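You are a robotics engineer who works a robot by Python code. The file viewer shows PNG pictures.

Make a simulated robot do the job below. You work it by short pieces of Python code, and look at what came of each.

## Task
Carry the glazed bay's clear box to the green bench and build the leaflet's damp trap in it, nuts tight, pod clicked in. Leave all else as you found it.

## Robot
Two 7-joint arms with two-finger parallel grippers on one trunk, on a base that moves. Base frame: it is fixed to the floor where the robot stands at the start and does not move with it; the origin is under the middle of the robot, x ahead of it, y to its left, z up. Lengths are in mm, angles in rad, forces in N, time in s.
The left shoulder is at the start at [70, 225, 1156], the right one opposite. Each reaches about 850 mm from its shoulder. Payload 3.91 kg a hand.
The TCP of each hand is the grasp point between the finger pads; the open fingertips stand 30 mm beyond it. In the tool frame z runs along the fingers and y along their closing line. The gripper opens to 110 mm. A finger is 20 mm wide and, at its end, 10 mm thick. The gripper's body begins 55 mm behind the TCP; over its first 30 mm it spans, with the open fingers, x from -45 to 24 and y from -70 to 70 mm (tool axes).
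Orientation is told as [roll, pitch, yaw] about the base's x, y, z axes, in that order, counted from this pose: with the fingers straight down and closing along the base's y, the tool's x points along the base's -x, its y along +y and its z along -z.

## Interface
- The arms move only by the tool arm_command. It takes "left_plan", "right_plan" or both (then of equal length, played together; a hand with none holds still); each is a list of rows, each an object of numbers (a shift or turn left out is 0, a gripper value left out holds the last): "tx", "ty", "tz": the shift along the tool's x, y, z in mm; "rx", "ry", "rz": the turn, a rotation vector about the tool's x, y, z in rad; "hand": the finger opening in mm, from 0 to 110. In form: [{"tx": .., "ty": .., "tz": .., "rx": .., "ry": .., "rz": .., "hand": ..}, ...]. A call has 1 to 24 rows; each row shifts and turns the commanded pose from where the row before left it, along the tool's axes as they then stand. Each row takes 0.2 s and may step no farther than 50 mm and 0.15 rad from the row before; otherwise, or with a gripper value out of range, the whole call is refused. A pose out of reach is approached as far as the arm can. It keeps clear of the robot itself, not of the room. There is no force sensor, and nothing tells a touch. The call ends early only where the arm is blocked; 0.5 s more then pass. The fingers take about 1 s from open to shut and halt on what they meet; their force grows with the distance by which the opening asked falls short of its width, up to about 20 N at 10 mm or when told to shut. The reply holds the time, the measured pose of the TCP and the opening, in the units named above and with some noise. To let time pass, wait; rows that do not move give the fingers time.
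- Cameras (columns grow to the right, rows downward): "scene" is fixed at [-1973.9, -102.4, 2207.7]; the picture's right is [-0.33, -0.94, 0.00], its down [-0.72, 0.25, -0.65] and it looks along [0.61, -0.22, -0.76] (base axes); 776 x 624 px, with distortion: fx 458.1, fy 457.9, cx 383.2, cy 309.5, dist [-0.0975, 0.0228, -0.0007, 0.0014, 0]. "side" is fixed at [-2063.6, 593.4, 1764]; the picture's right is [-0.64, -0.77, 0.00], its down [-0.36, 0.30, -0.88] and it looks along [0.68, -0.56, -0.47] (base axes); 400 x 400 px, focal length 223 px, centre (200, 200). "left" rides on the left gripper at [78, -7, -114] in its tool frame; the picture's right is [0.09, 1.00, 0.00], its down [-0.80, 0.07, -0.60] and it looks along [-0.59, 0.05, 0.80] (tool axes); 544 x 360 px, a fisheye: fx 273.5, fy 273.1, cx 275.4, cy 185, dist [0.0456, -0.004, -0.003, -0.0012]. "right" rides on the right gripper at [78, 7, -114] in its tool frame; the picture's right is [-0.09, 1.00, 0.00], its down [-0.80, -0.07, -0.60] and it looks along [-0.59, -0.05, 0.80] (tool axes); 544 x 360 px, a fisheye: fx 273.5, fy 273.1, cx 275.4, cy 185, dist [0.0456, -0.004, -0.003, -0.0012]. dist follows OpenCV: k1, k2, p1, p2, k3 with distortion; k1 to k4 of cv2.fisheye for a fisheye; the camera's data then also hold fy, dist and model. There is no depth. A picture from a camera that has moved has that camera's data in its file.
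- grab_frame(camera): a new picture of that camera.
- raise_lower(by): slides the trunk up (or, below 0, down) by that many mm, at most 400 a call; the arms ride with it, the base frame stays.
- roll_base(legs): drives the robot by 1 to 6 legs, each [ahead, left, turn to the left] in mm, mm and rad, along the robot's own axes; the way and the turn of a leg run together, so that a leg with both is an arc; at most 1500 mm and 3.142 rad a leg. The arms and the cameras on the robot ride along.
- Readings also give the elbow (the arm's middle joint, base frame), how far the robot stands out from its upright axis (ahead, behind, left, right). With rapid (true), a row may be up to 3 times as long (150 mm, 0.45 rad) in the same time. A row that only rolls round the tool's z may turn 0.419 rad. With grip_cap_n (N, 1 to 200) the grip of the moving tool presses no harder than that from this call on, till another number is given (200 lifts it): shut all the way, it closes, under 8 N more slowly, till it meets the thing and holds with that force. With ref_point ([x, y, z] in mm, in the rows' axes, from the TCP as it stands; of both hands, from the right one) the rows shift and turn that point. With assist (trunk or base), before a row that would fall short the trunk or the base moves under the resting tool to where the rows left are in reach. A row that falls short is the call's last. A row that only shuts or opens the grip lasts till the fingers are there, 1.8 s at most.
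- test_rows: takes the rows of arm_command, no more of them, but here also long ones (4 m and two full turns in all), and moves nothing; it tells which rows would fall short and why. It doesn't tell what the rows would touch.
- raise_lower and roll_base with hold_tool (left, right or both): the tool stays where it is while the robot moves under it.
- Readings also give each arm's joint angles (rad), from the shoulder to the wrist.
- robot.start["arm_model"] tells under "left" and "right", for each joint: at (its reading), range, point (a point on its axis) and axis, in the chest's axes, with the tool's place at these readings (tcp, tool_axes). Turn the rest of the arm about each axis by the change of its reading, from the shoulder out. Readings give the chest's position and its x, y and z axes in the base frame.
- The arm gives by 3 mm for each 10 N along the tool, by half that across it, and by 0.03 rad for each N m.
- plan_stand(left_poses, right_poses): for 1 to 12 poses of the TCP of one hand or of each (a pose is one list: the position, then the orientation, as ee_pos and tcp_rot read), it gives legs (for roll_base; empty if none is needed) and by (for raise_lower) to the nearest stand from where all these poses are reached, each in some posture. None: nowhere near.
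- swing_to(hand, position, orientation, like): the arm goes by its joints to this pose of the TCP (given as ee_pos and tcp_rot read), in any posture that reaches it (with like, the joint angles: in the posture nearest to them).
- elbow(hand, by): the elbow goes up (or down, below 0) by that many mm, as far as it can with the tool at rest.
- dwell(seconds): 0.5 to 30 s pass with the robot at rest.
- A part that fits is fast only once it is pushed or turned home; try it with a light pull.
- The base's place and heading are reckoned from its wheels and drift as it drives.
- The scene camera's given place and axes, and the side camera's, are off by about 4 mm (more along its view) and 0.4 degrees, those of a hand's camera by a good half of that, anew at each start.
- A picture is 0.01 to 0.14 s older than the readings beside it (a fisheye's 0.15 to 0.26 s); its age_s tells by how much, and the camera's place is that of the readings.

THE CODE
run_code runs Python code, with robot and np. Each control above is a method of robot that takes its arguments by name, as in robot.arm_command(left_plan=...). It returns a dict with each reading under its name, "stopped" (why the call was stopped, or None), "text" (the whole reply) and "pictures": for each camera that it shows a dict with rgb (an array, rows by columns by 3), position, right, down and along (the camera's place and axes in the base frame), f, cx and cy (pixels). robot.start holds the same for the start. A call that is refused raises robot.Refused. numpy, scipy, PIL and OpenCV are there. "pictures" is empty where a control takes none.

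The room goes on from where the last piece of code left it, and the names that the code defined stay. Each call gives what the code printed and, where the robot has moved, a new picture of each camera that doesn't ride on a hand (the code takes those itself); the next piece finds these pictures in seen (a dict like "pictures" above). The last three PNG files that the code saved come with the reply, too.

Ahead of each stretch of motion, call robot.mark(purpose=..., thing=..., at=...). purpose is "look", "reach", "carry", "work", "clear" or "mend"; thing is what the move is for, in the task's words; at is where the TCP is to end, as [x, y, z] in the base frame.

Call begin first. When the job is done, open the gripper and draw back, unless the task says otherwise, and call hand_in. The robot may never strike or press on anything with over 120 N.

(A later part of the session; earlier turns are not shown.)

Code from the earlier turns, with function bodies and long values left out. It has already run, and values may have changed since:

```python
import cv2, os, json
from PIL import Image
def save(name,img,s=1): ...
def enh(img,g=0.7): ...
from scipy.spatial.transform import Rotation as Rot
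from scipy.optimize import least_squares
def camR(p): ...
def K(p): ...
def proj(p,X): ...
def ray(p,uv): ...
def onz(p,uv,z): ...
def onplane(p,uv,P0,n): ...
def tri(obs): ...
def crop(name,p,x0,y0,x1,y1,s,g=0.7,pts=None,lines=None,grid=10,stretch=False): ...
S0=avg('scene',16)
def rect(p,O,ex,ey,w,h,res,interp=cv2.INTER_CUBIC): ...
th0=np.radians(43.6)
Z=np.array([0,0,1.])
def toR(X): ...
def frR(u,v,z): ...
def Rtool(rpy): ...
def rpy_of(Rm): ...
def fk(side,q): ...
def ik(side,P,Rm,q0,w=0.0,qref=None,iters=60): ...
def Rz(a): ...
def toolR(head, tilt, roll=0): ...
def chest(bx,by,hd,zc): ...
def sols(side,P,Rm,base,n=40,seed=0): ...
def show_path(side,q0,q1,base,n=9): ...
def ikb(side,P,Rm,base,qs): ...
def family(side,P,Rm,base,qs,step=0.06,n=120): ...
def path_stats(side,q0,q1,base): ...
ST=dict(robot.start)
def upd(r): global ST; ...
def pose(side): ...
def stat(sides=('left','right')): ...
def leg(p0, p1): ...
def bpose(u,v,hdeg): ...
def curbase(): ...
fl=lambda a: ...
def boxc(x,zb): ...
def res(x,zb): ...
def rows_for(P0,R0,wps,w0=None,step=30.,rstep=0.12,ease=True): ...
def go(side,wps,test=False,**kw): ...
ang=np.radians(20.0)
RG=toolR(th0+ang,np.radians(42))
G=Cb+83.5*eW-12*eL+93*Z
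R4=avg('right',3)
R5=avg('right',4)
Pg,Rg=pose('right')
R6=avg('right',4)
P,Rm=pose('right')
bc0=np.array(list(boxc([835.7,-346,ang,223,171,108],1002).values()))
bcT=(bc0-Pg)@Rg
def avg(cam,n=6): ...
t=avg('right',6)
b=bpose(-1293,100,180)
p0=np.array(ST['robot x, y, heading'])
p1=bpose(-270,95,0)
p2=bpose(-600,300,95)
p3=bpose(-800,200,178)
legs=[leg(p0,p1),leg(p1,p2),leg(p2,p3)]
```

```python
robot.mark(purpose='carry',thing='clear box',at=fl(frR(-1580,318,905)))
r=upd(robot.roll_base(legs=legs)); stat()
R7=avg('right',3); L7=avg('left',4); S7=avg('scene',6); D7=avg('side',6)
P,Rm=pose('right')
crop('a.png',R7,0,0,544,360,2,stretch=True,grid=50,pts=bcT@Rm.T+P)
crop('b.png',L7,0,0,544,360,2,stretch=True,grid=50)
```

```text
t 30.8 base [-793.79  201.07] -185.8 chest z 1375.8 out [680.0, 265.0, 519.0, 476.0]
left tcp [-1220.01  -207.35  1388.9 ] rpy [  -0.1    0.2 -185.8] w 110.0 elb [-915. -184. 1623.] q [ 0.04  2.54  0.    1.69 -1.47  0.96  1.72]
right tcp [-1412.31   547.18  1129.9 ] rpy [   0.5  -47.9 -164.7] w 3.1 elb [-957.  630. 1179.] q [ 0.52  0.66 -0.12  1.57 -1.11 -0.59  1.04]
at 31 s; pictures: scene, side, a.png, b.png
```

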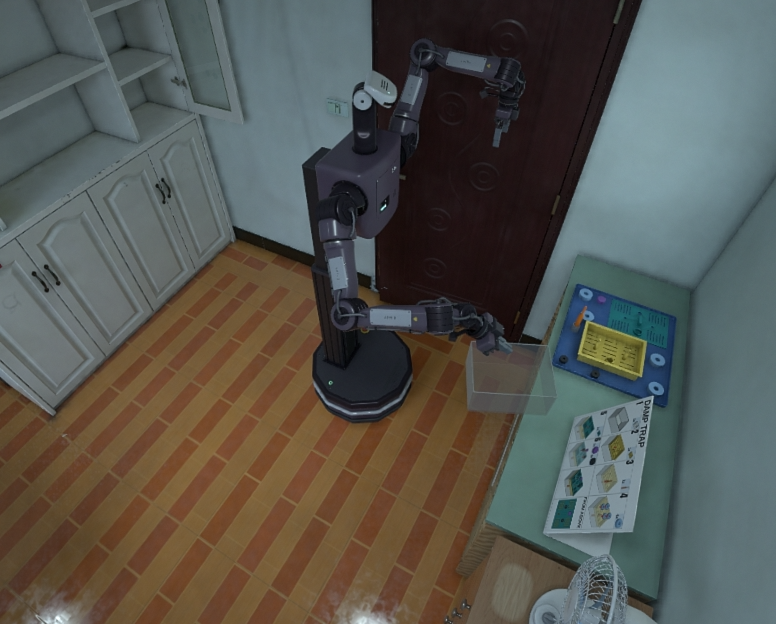

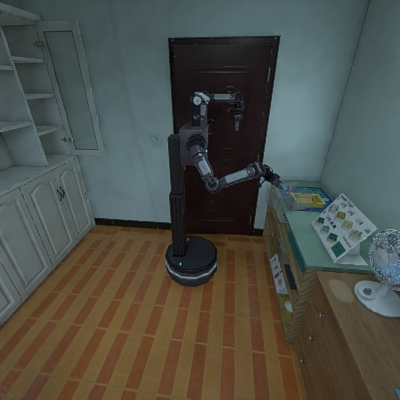

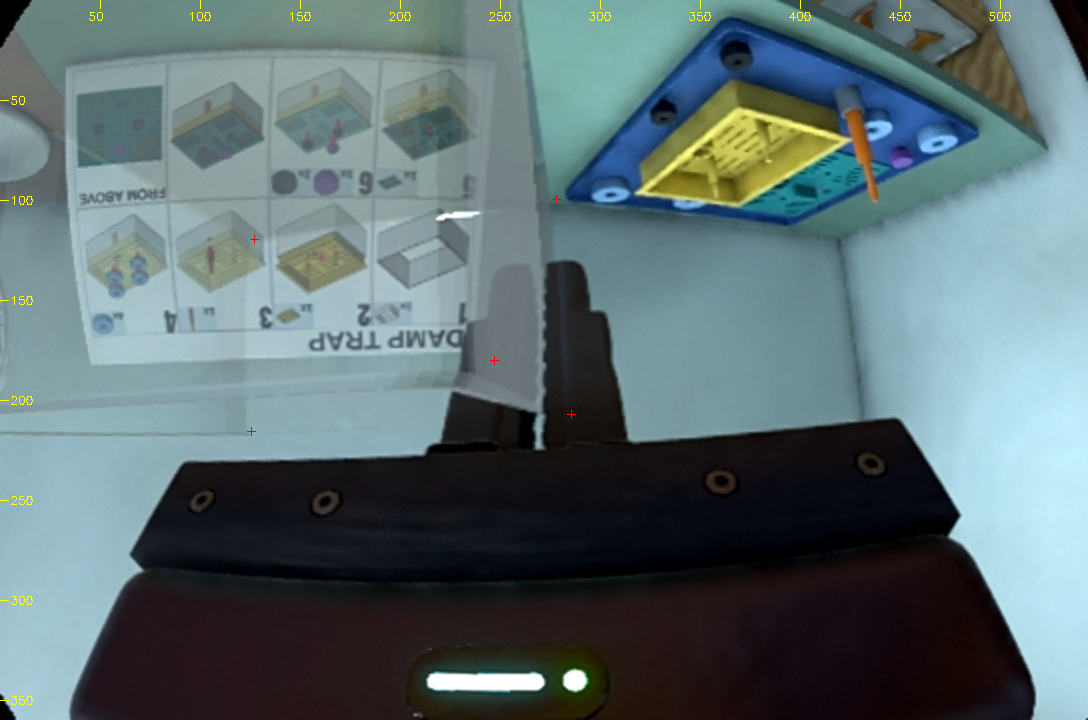

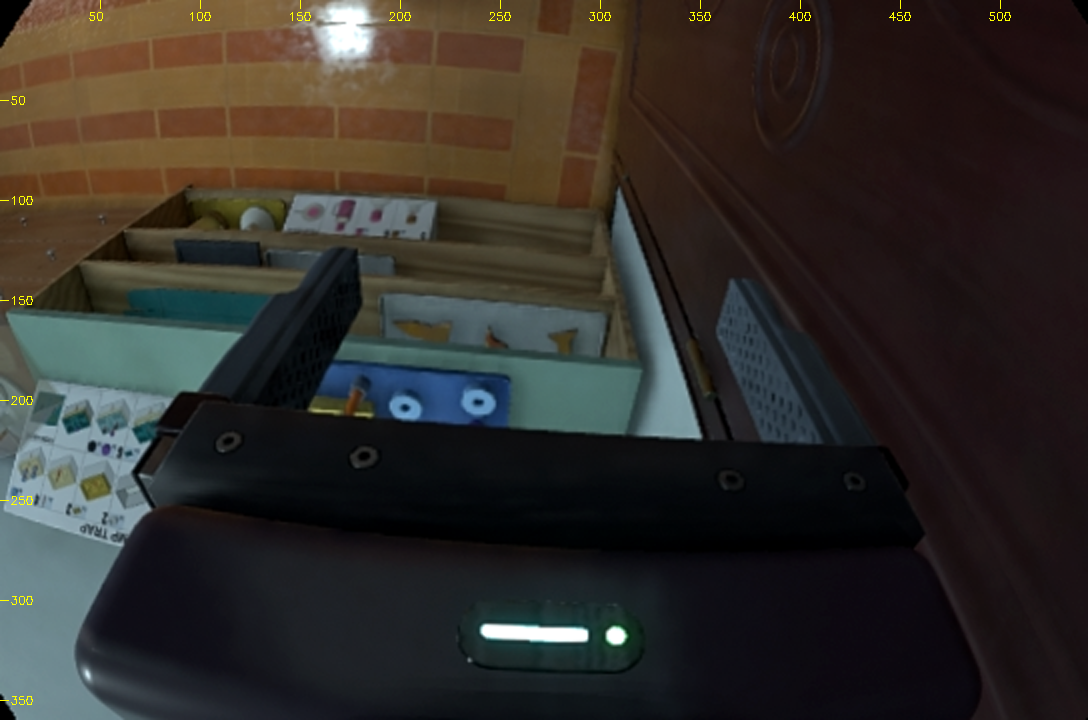

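```python
R7=avg('right',16); L7=avg('left',10)
def flipcrop(name,p,x0,y0,x1,y1,s):
    img=p['rgb'][y0:y1,x0:x1].astype(float); lo,hi=np.percentile(img,[0.3,99.5]); img=(np.clip((img-lo)/(hi-lo),0,1)*255).astype(np.uint8)
    Image.fromarray(cv2.resize(img,None,fx=s,fy=s,interpolation=cv2.INTER_CUBIC)[::-1,::-1].copy()).save(name)
flipcrop('a.png',R7,28,18,255,188,6)
crop('b.png',R7,270,0,535,130,5.5,g=0.8,grid=10)
crop('c.png',L7,0,140,330,280,4.4,g=0.7,grid=20)
```

```text
at 31 s; pictures: a.png, b.png, c.png
```

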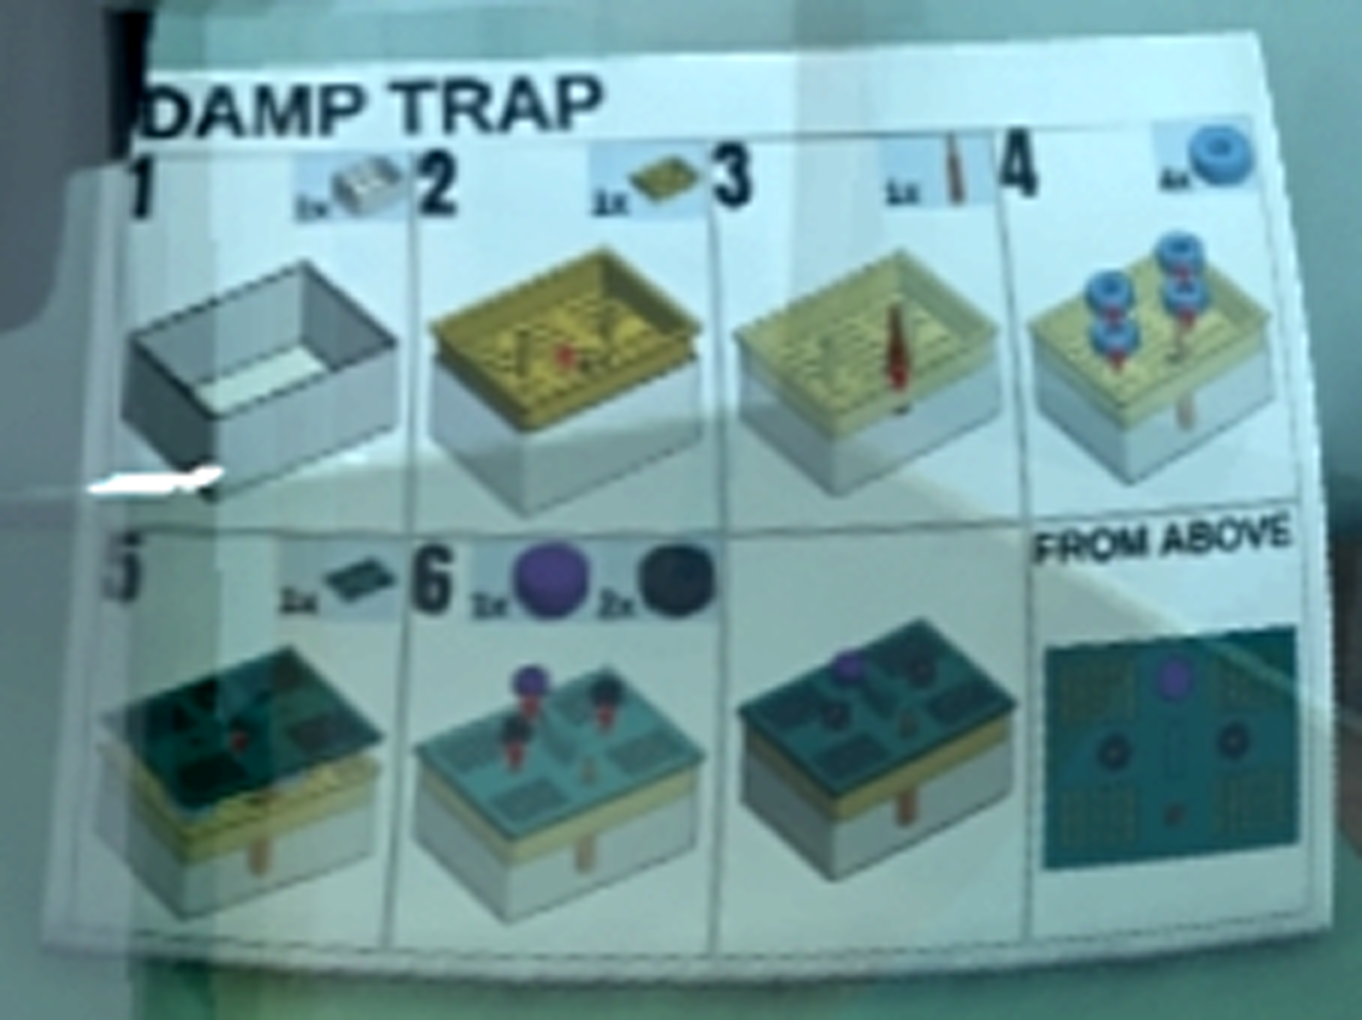

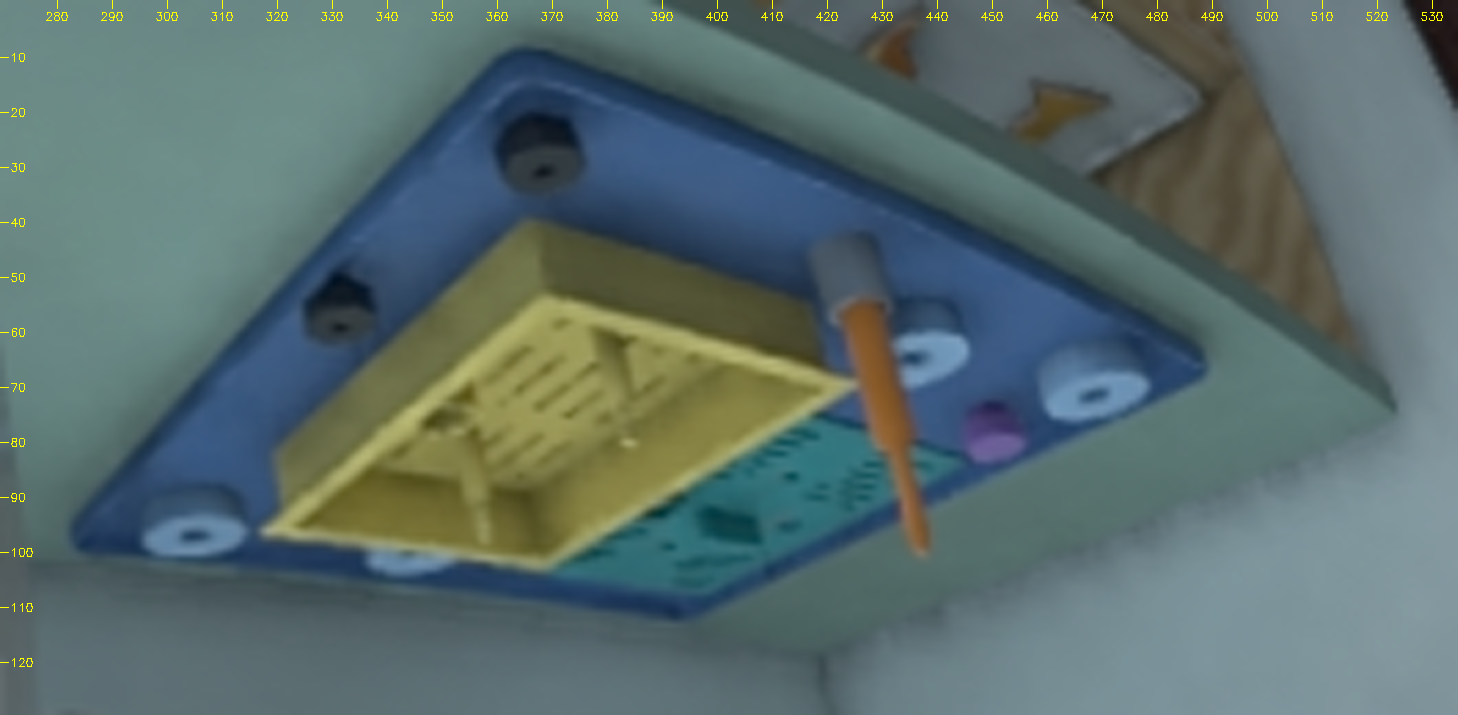

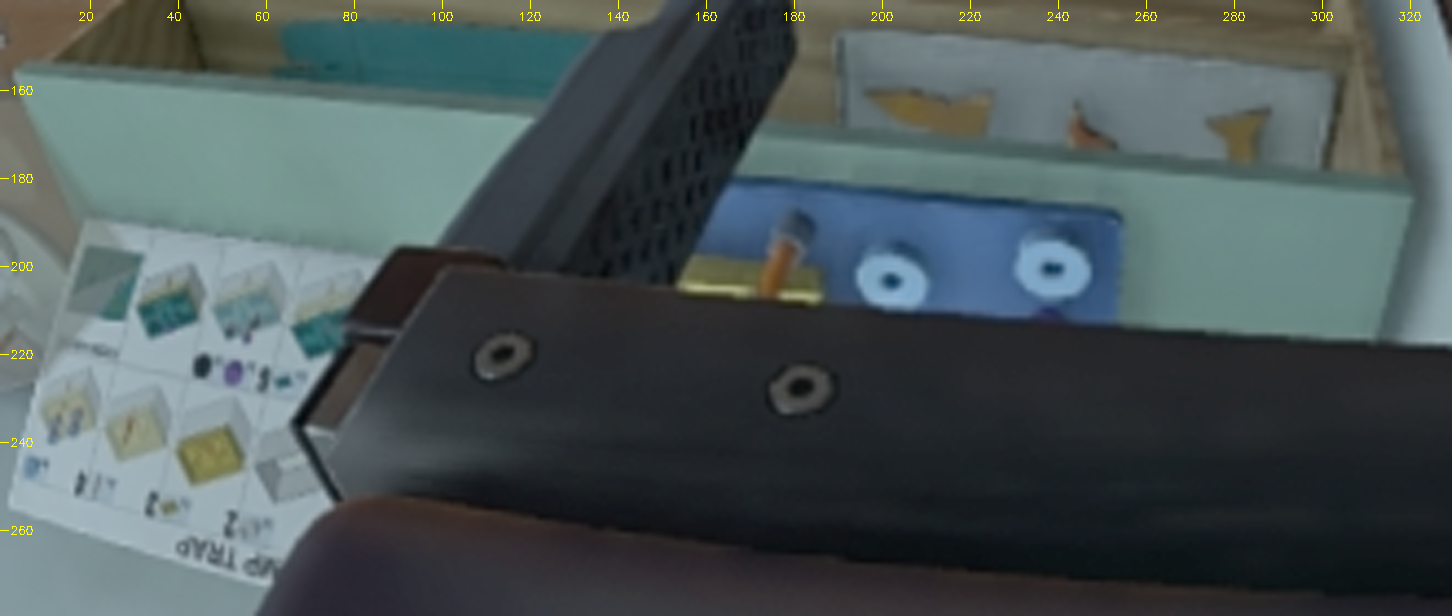

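```python
OBS={
'tab1':dict(R=(468.6,71.5),L=(238.8,200.5),S=(585.5,293)),
'tab2':dict(R=(435.7,64.7),L=(202,203.5),S=(586.8,315.3)),
'tab3':dict(R=(343.5,100.3),S=(657,359)),
'tab4':dict(R=(305,97),S=(655.5,388)),
'nut1':dict(R=(368.3,30.7),S=(563.7,358)),
'nut2':dict(R=(331.3,59),S=(595,373)),
'pod':dict(R=(451,80.3),S=(601.3,298.3)),
'floattip':dict(R=(437.3,99.6),S=(585.6,306)),
'postN':dict(R=(384,80),S=(599.7,339.3)),
'postF':dict(R=(358,97.8),S=(629.7,349.7)),
'rimNR':dict(R=(369,53),S=(577,353.5)),
'rimNL':dict(R=(426.5,69.3),S=(586,319.7)),
'rimFR':dict(R=(316.7,96.3),S=(641.3,376.7)),
'rimFL':dict(R=(369.5,103.2),S=(647,341)),
'baskbotNR':dict(R=(366.7,39),S=(576.3,359.3)),
'baskbotFR':dict(R=(319.3,82),S=(634,380.5)),
'lidNL':dict(R=(446,83),S=(612,298)),
'bFL':dict(R=(523.7,74.3),L=(320.3,184),S=(578.2,254.7)),
'bFR':dict(L=(2.5,156.5),S=(484.5,519)),
'lBR':dict(R=(33,33.5),L=(18.5,189.3),S=(543,532)),
'lTR':dict(R=(45.3,182.3),L=(2,255.5),S=(632.7,531.3)),
'lBL':dict(R=(247.7,30),S=(574,417)),
'lTL':dict(R=(231,175.3),S=(653.3,395.7)),
}
def movecam(p,x,c=None):
    q=dict(p); Rm=Rot.from_rotvec(x[3:6]).as_matrix(); c=p['position'] if c is None else c
    q['position']=c+Rm@(p['position']-c)+x[:3]
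    for k in('right','down','along'): q[k]=Rm@p[k]
    return q
names=[n for n in OBS if len(OBS[n])>=2]
def cams_(x):
    Sx=movecam(movecam(S0,np.r_[0,0,x[3],x[4],x[5],0]),np.r_[x[0],x[1],0,0,0,x[2]],c=frR(-800,200,0))
    return dict(R=movecam(R7,x[6:12]),L=movecam(L7,x[12:18]),S=Sx)
def res(x):
    C=cams_(x); o=[]
    for i,n in enumerate(names):
        for k,uv in OBS[n].items(): o+=list((proj(C[k],x[18+3*i:21+3*i])[0]-uv)/0.5)
    o+=[x[3]/4,x[4]/0.005,x[5]/0.005]+list(x[6:9]/2)+list(x[9:12]/0.004)+list(x[12:15]/2)+list(x[15:18]/0.004)
    return np.array(o)
x0=np.r_[np.zeros(18),np.concatenate([onz(S0,[OBS[n]['S']],860)[0] for n in names])]
r=least_squares(res,x0,x_scale=np.r_[[1,1,.002,1,.002,.002],[1,1,1,.002,.002,.002]*2,np.ones(3*len(names))],loss='soft_l1'); x=r.x
print(x[:18],np.degrees(x[[2,4,5]]),np.degrees(x[9:12]),np.degrees(x[15:18]),np.abs(r.fun).max())
C7=cams_(x); PT={n:x[18+3*i:21+3*i] for i,n in enumerate(names)}
e=PT['bFR']-PT['bFL']; print('bench dir',np.degrees(np.arctan2(e[1],e[0])-th0),np.linalg.norm(e))
for n in names: print(n,toR(PT[n]).round(1),[ (proj(C7[k],PT[n])[0]-uv).round(1) for k,uv in OBS[n].items()])
```

```text
[-22.81  35.22  -0.12  -1.34   0.    -0.    -0.27  -0.03  -0.2    0.     0.     0.     0.27   0.03   0.53  -0.     0.    -0.  ] [-7.1   0.19 -0.06] [0.07 0.07 0.04] [-0.07  0.09 -0.08] 4.097517944428432
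bench dir 82.57899732582447 1297.789270270012
tab1 [-1709.2   -78.1   819.2] [array([ 0.5, -0.2]), array([-0.1,  0.2]), array([0.4, 0.2])]
tab2 [-1720.1    47.6   820.3] [array([-0. ,  0.1]), array([ 0.1, -0. ]), array([-0.1,  0.1])]
tab3 [-1990.8   183.2   823.4] [array([0.4, 0.2]), array([-0.1,  0.8])]
tab4 [-1983.1   313.9   822.9] [array([-0.1, -0. ]), array([ 0. , -0.1])]
nut1 [-1651.    292.9   823.8] [array([0., 0.]), array([-0. ,  0.1])]
nut2 [-1767.    322.6   824.7] [array([0., 0.]), array([-0.,  0.])]
pod [-1773.    -67.6   821.3] [array([0.1, 0. ]), array([0. , 0.1])]
floattip [-1681.5   118.5   939.6] [array([-0., -0.]), array([-0., -0.])]
postN [-1763.    193.7   865.3] [array([-0.1, -0.1]), array([ 0. , -0.2])]
postF [-1873.1   205.    865.8] [array([-0.2, -0.1]), array([ 0. , -0.5])]
rimNR [-1690.7   274.3   848.2] [array([-0.1, -0.1]), array([ 0. , -0.2])]
rimNL [-1712.     96.1   846.3] [array([-0., -0.]), array([-0. , -0.1])]
rimFR [-1922.3   302.2   847.5] [array([0.1, 0.1]), array([-0. ,  0.2])]
rimFL [-1945.2   121.8   845.9] [array([-0.3, -0.2]), array([ 0. , -0.5])]
baskbotNR [-1701.6   264.1   803.7] [array([-0.2, -0.1]), array([ 0.1, -0.5])]
baskbotFR [-1913.2   293.8   807.1] [array([-0.1, -0.1]), array([ 0. , -0.1])]
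lidNL [-1822.7  -104.    802.6] [array([0.2, 0.1]), array([0.1, 0.3])]
bFL [-1664.9  -345.2   791.2] [array([-0.4,  0.3]), array([ 0.1, -0.1]), array([-0.5,  0. ])]
bFR [-1497.3   941.7   799.2] [array([-0.1, -0.3]), array([0.2, 0. ])]
lBR [-1664.9   927.4   809.9] [array([-0.1,  0. ]), array([0.6, 0.4]), array([-0.2, -0. ])]
lTR [-1815.6   946.8  1066.7] [array([ 0.1, -0.1]), array([-0.6, -0.1]), array([0.1, 0. ])]
lBL [-1715.3   513.9   804.9] [array([-0.1, -0.1]), array([ 0.1, -0.2])]
lTL [-1865.4   542.3  1064.8] [array([0.4, 0.2]), array([-0.2,  2. ])]
at 31 s; pictures: none, as the robot has not moved
```

```python
a=np.arctan2(PT['rimFR'][1]-PT['rimNR'][1],PT['rimFR'][0]-PT['rimNR'][0])
e=PT['bFR']-PT['bFL']; e[2]=0; eB=e/np.linalg.norm(e); eD=np.cross(Z,eB); OB=PT['bFL'].copy(); OB[2]=0
def toB(X): X=np.array(X,float); return np.stack([(X-OB)@eB,(X-OB)@eD,X[...,2]],-1)
def frB(b,d,z): return OB+b*eB+d*eD+z*Z
for n in names: print(n,toB(PT[n]).round(1))
x_,y_,h_=ST['robot x, y, heading']; print('base',toB([x_,y_,0]),np.degrees(h_-np.arctan2(eD[1],eD[0])))
def ortho(name,p,b0,b1,d0,d1,z,res=0.5,g=0.8,grid=20,lines=None,stretch=False):
    im=rect(p,frB(b0,d1,z),eB,-eD,b1-b0,d1-d0,res)
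    if stretch:
        lo,hi=np.percentile(im,[1,99.7]); im=(np.clip((im.astype(float)-lo)/(hi-lo),0,1)*255).astype(np.uint8)
    else: im=enh(im,g)
    im=np.ascontiguousarray(im); T=lambda b,d:(int(round((b-b0)/res)),int(round((d1-d)/res)))
    for b in range(int(b0//grid+1)*grid,int(b1),grid):
        a=T(b,0)[0]; cv2.line(im,(a,0),(a,8),(255,255,0),1); cv2.putText(im,str(b),(a-12,20),0,0.38,(255,255,0),1)
    for d in range(int(d0//grid+1)*grid,int(d1),grid):
        a=T(0,d)[1]; cv2.line(im,(0,a),(8,a),(255,255,0),1); cv2.putText(im,str(d),(10,a+4),0,0.38,(255,255,0),1)
    for ln in (lines or []): cv2.polylines(im,[np.array([T(*q[:2]) for q in ln],np.int32)],False,(255,0,0),1,cv2.LINE_AA)
    if name: Image.fromarray(im).save(name)
    return im
ortho('a.png',C7['R'],540,1000,-30,330,798,res=0.4,stretch=True)
ortho('b.png',C7['S'],540,1000,-30,330,798,res=0.4,stretch=True);
```

```text
tab1 [259.2  78.4 819.2]
tab2 [382.4 105.4 820.3]
tab3 [481.9 391.4 823.4]
tab4 [612.5 400.7 822.9]
nut1 [634.6  68.6 823.8]
nut2 [649.  187.5 824.7]
pod [261.4 143.  821.3]
floattip [457.7  76.4 939.6]
postN [521.7 166.9 865.3]
postF [518.7 277.5 865.8]
rimNR [611.  105.6 848.2]
rimNL [431.6 103.7 846.3]
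rimFR [608.8 338.8 847.5]
rimFL [426.9 338.3 845.9]
baskbotNR [599.5 115.1 803.7]
baskbotFR [601.6 328.8 807.1]
lidNL [218.8 187.7 802.6]
bFL [  0.    0.  791.2]
bFR [1297.8   -0.   799.2]
lBR [1262.   164.4  809.9]
lTR [1261.8  316.4 1066.7]
lBL [845.4 160.9 804.9]
lTL [ 854.2  313.4 1064.8]
base [ 654.23 -793.25    0.  ] 1.6701737022182768
at 31 s; pictures: a.png, b.png
```

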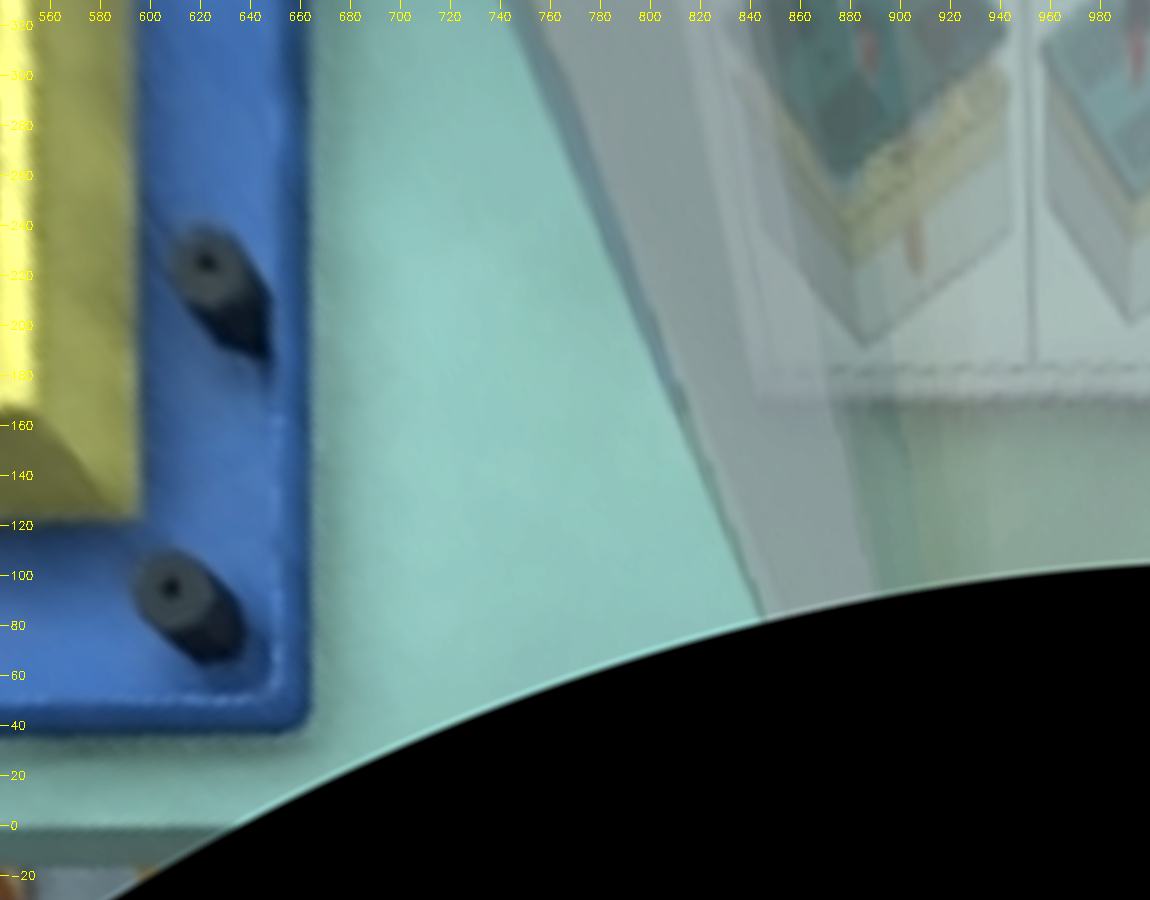

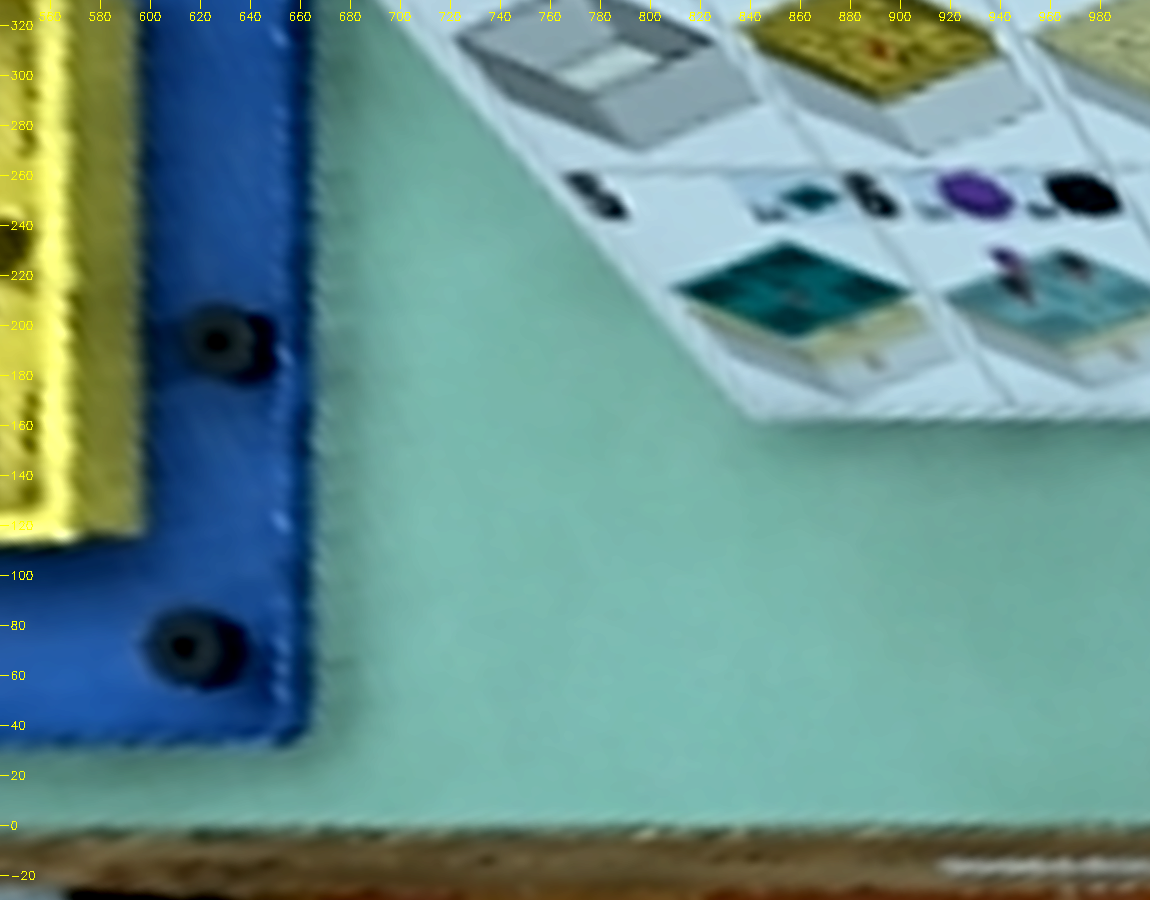

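```python
def hB(): return np.arctan2(eD[1],eD[0])
def stat(sides=('left','right')):
    x,y,h=ST['robot x, y, heading']; print('t',ST['clock'],'base',toB([x,y,0])[:2],round(np.degrees((h-hB()+np.pi)%(2*np.pi)-np.pi),1),'chest z',ST['chest position'][2])
    for s in sides:
        rp=np.array(ST[s+'_tcp_rot'])-[0,0,hB()]; rp=(rp+np.pi)%(2*np.pi)-np.pi
        print(s,'tcp',toB(ST[s+'_ee_pos']).round(1),'rpy',np.degrees(rp).round(1),'w',ST[s+'_width'],'elb',toB(ST[s+'_elbow']).round(),'q',np.array(ST[s+'_joint angles']))
toR=toB
x_,y_,h_=ST['robot x, y, heading']
Pc=np.array([x_,y_,0])+Rz(h_)@np.array([285,-237,1100.]); Rcar=toolR(h_+np.pi/2,np.radians(42))
go('right',[(Pc,Rcar,None)],step=28,rstep=0.09,test=True)
robot.mark(purpose='carry',thing='clear box',at=fl(frB(847,-10,891)))
go('right',[(Pc,Rcar,None)],step=28,rstep=0.09); stat()
R8=avg('right',3); P,Rm=pose('right')
crop('a.png',R8,0,0,544,360,2,stretch=True,grid=50,pts=bcT@Rm.T+P)
```

```text
14 every row is in reach
right 14 rows; err [  559.7 -1606.6     1.6] [ 0.4  -0.08 -0.22]
t 34.2 base [ 654.15 -793.19] 1.7 chest z 1375.8
left tcp [ 196.3 -424.7 1387.4] rpy [0.  0.2 1.6] w 110.0 elb [ 254. -719. 1620.] q [ 0.03  2.54  0.01  1.68 -1.47  0.96  1.72]
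right tcp [ 885.2 -501.7 1101.6] rpy [  0.5 -47.7  91.1] w 3.1 elb [1159. -779. 1288.] q [-0.81  1.14  0.69  2.28 -1.3   0.43  0.44]
at 34 s; pictures: scene, side, a.png
```

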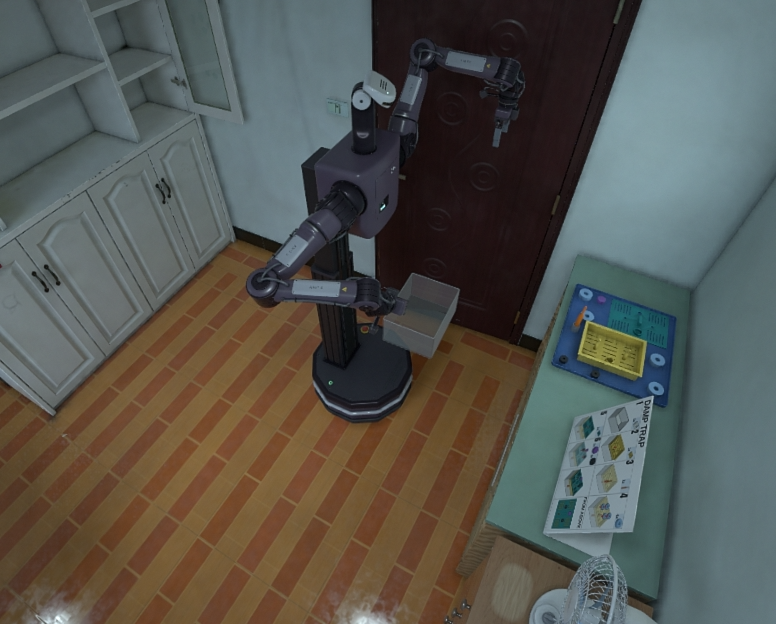

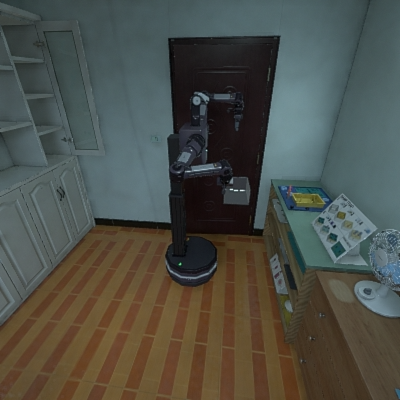

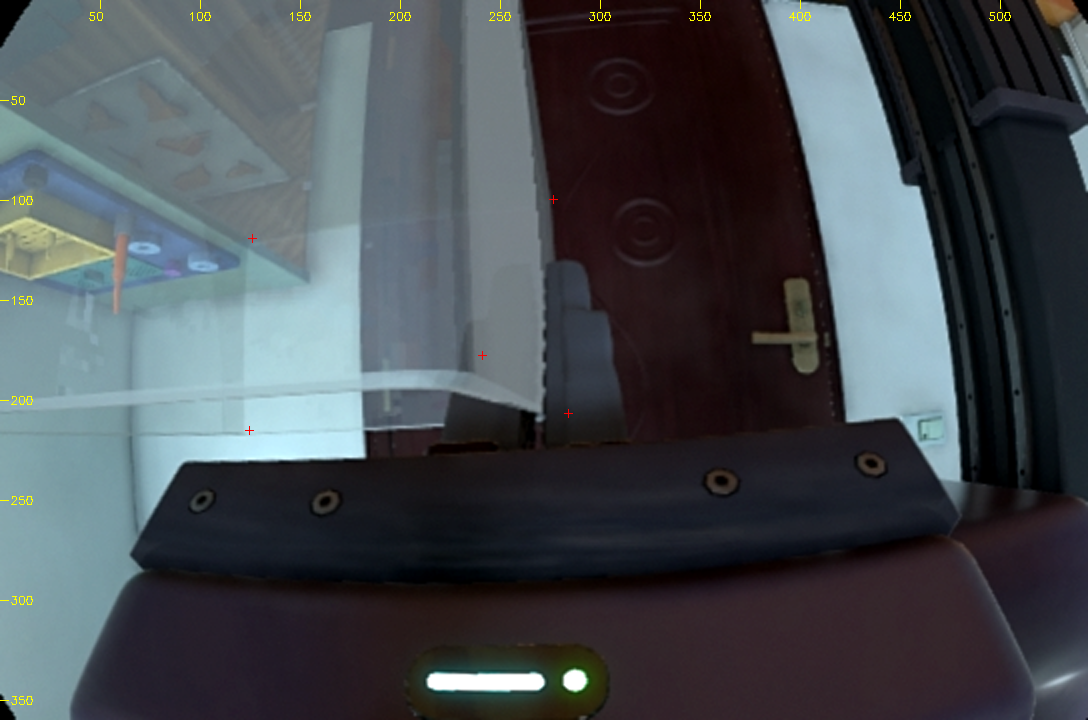

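```python
def vB(d): d=np.array(d,float); return np.stack([d@eB,d@eD,d[...,2]],-1)
def go(side,wps,test=False,**kw):
    extra={k:kw.pop(k) for k in list(kw) if k in('grip_cap_n','assist','rapid')}
    P0,R0=pose(side); rows=rows_for(P0,R0,wps,w0=kw.pop('w0',ST[side+'_width']),**kw)
    if test: print(len(rows),robot.test_rows(**{side+'_plan':rows[:24]})['text']); return
    for i in range(0,len(rows),24):
        r=upd(robot.arm_command(**{side+'_plan':rows[i:i+24]},**extra))
        if r['stopped']: break
    P,Rm=pose(side); Pt=np.array(wps[-1][0]); Rt=[w[1] for w in wps if w[1] is not None]; Rt=Rt[-1] if Rt else R0
    print(side,len(rows),'rows; err',vB(P-Pt).round(1),np.degrees(vB(Rot.from_matrix(Rm@Rt.T).as_rotvec())).round(2))
    return r
p0=np.array(ST['robot x, y, heading']); t=frB(610,-302,0); dh=(hB()-p0[2]+np.pi)%(2*np.pi)-np.pi
l=leg(p0,np.array([t[0],t[1],p0[2]+dh])); print(l)
r=upd(robot.roll_base(legs=[l])); stat()
L8=avg('left',8); R8=avg('right',8)
r=upd(robot.raise_lower(by=-130)); stat()
L9=avg('left',10); R9=avg('right',10); S9=avg('scene',8)
crop('a.png',R9,0,0,544,360,2.4,stretch=True,grid=50,pts=list(PT.values()))
crop('b.png',L9,0,0,544,360,2.4,stretch=True,grid=50,pts=list(PT.values()))
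```

```text
[491.79667515895125, 36.98620555608783, -0.029150030183932252]
t 37.8 base [ 613.96 -305.04] 0.4 chest z 1376.3
left tcp [ 161.7   73.3 1390.8] rpy [ 0.  -0.1  0.2] w 110.0 elb [ 214. -223. 1625.] q [ 0.03  2.54  0.    1.68 -1.47  0.96  1.72]
right tcp [ 850.   -22.  1101.8] rpy [ -0.4 -48.1  90.4] w 3.1 elb [1112. -308. 1287.] q [-0.82  1.13  0.69  2.28 -1.3   0.43  0.43]
t 40.0 base [ 613.94 -304.9 ] 0.4 chest z 1246.3
left tcp [ 162.2   75.3 1260.2] rpy [0.  0.1 0.2] w 110.0 elb [ 217. -221. 1496.] q [ 0.03  2.54  0.    1.68 -1.47  0.96  1.72]
right tcp [849.1 -21.8 972.3] rpy [ -0.2 -48.1  90.3] w 3.1 elb [1114. -310. 1155.] q [-0.82  1.13  0.7   2.28 -1.3   0.44  0.43]
at 40 s; pictures: scene, side, a.png, b.png
```

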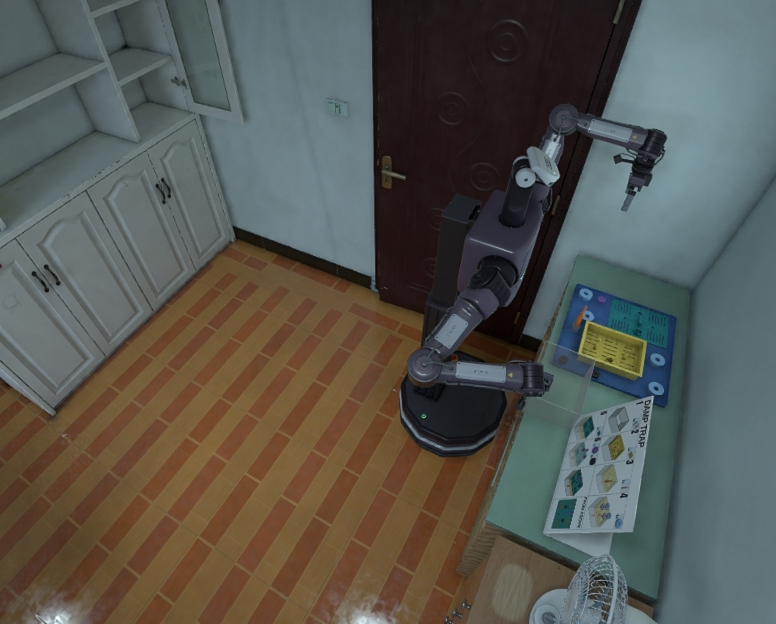

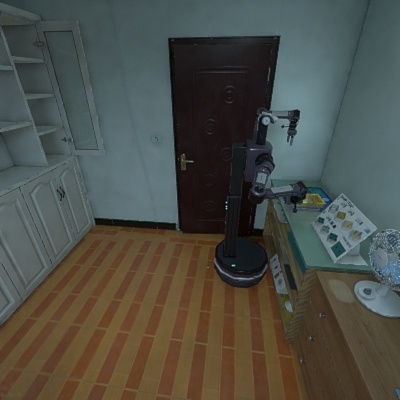

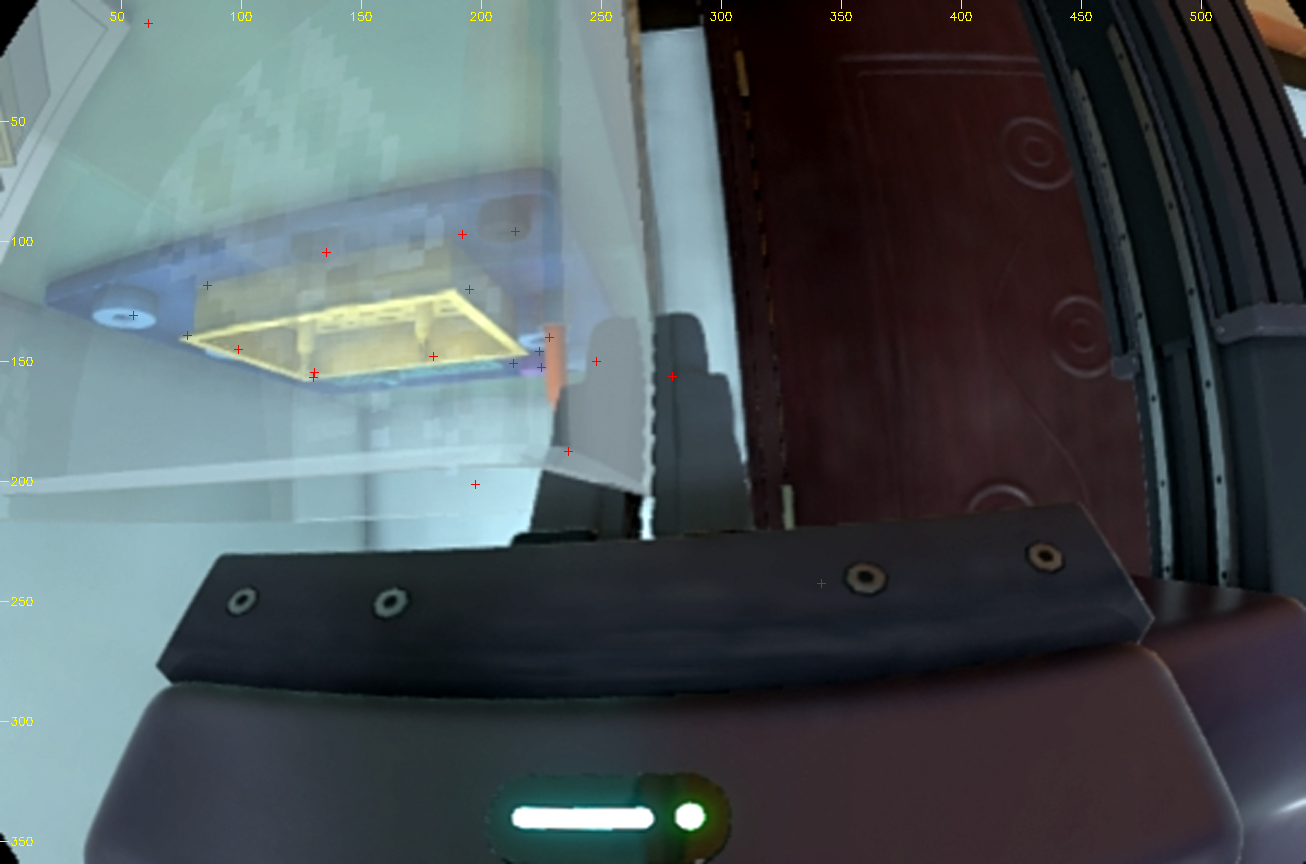

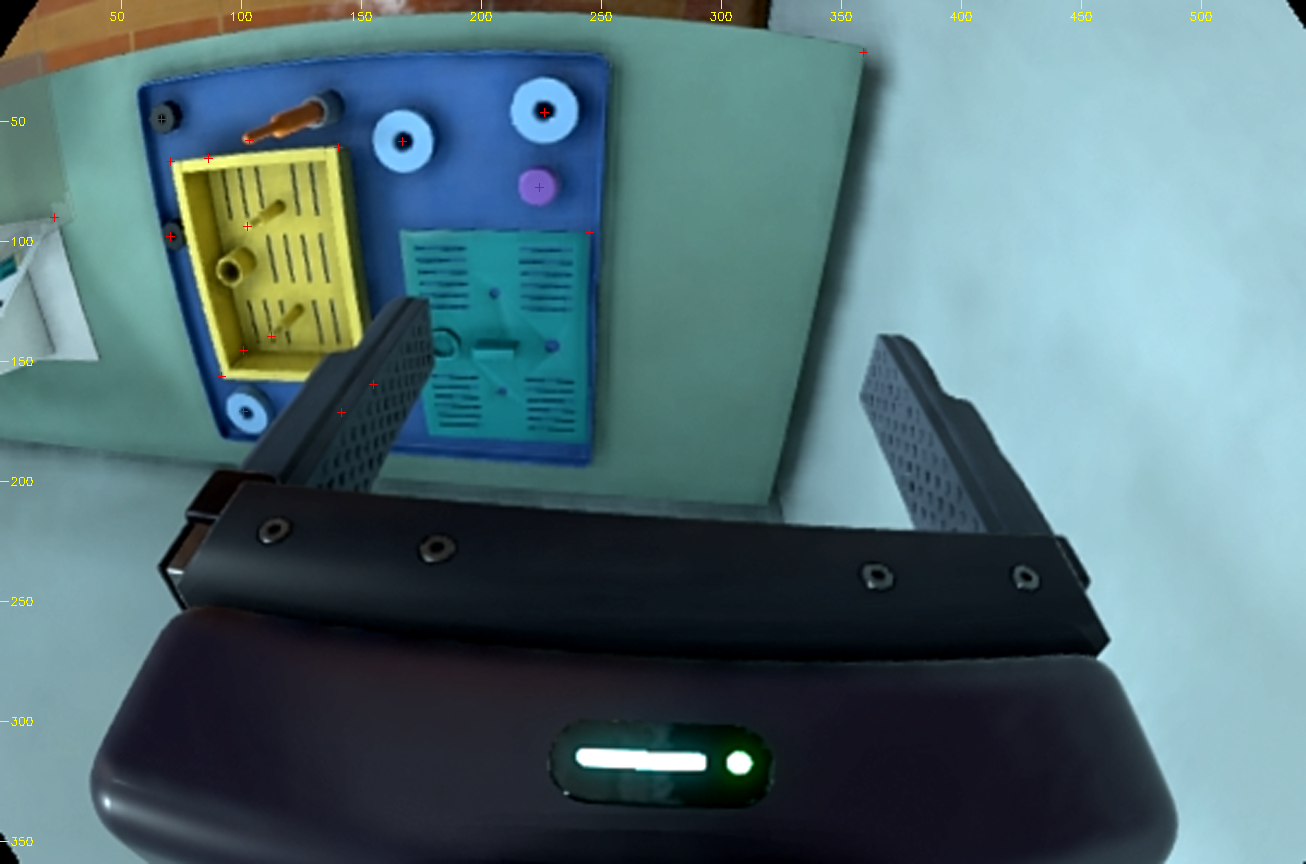

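```python
crop('a.png',R9,0,0,280,170,5,stretch=True,grid=10)
crop('b.png',L9,0,0,160,200,7,g=0.8,grid=10)
crop('c.png',L9,140,0,300,200,7,g=0.8,grid=10)
```

```text
at 40 s; pictures: a.png, b.png, c.png
```

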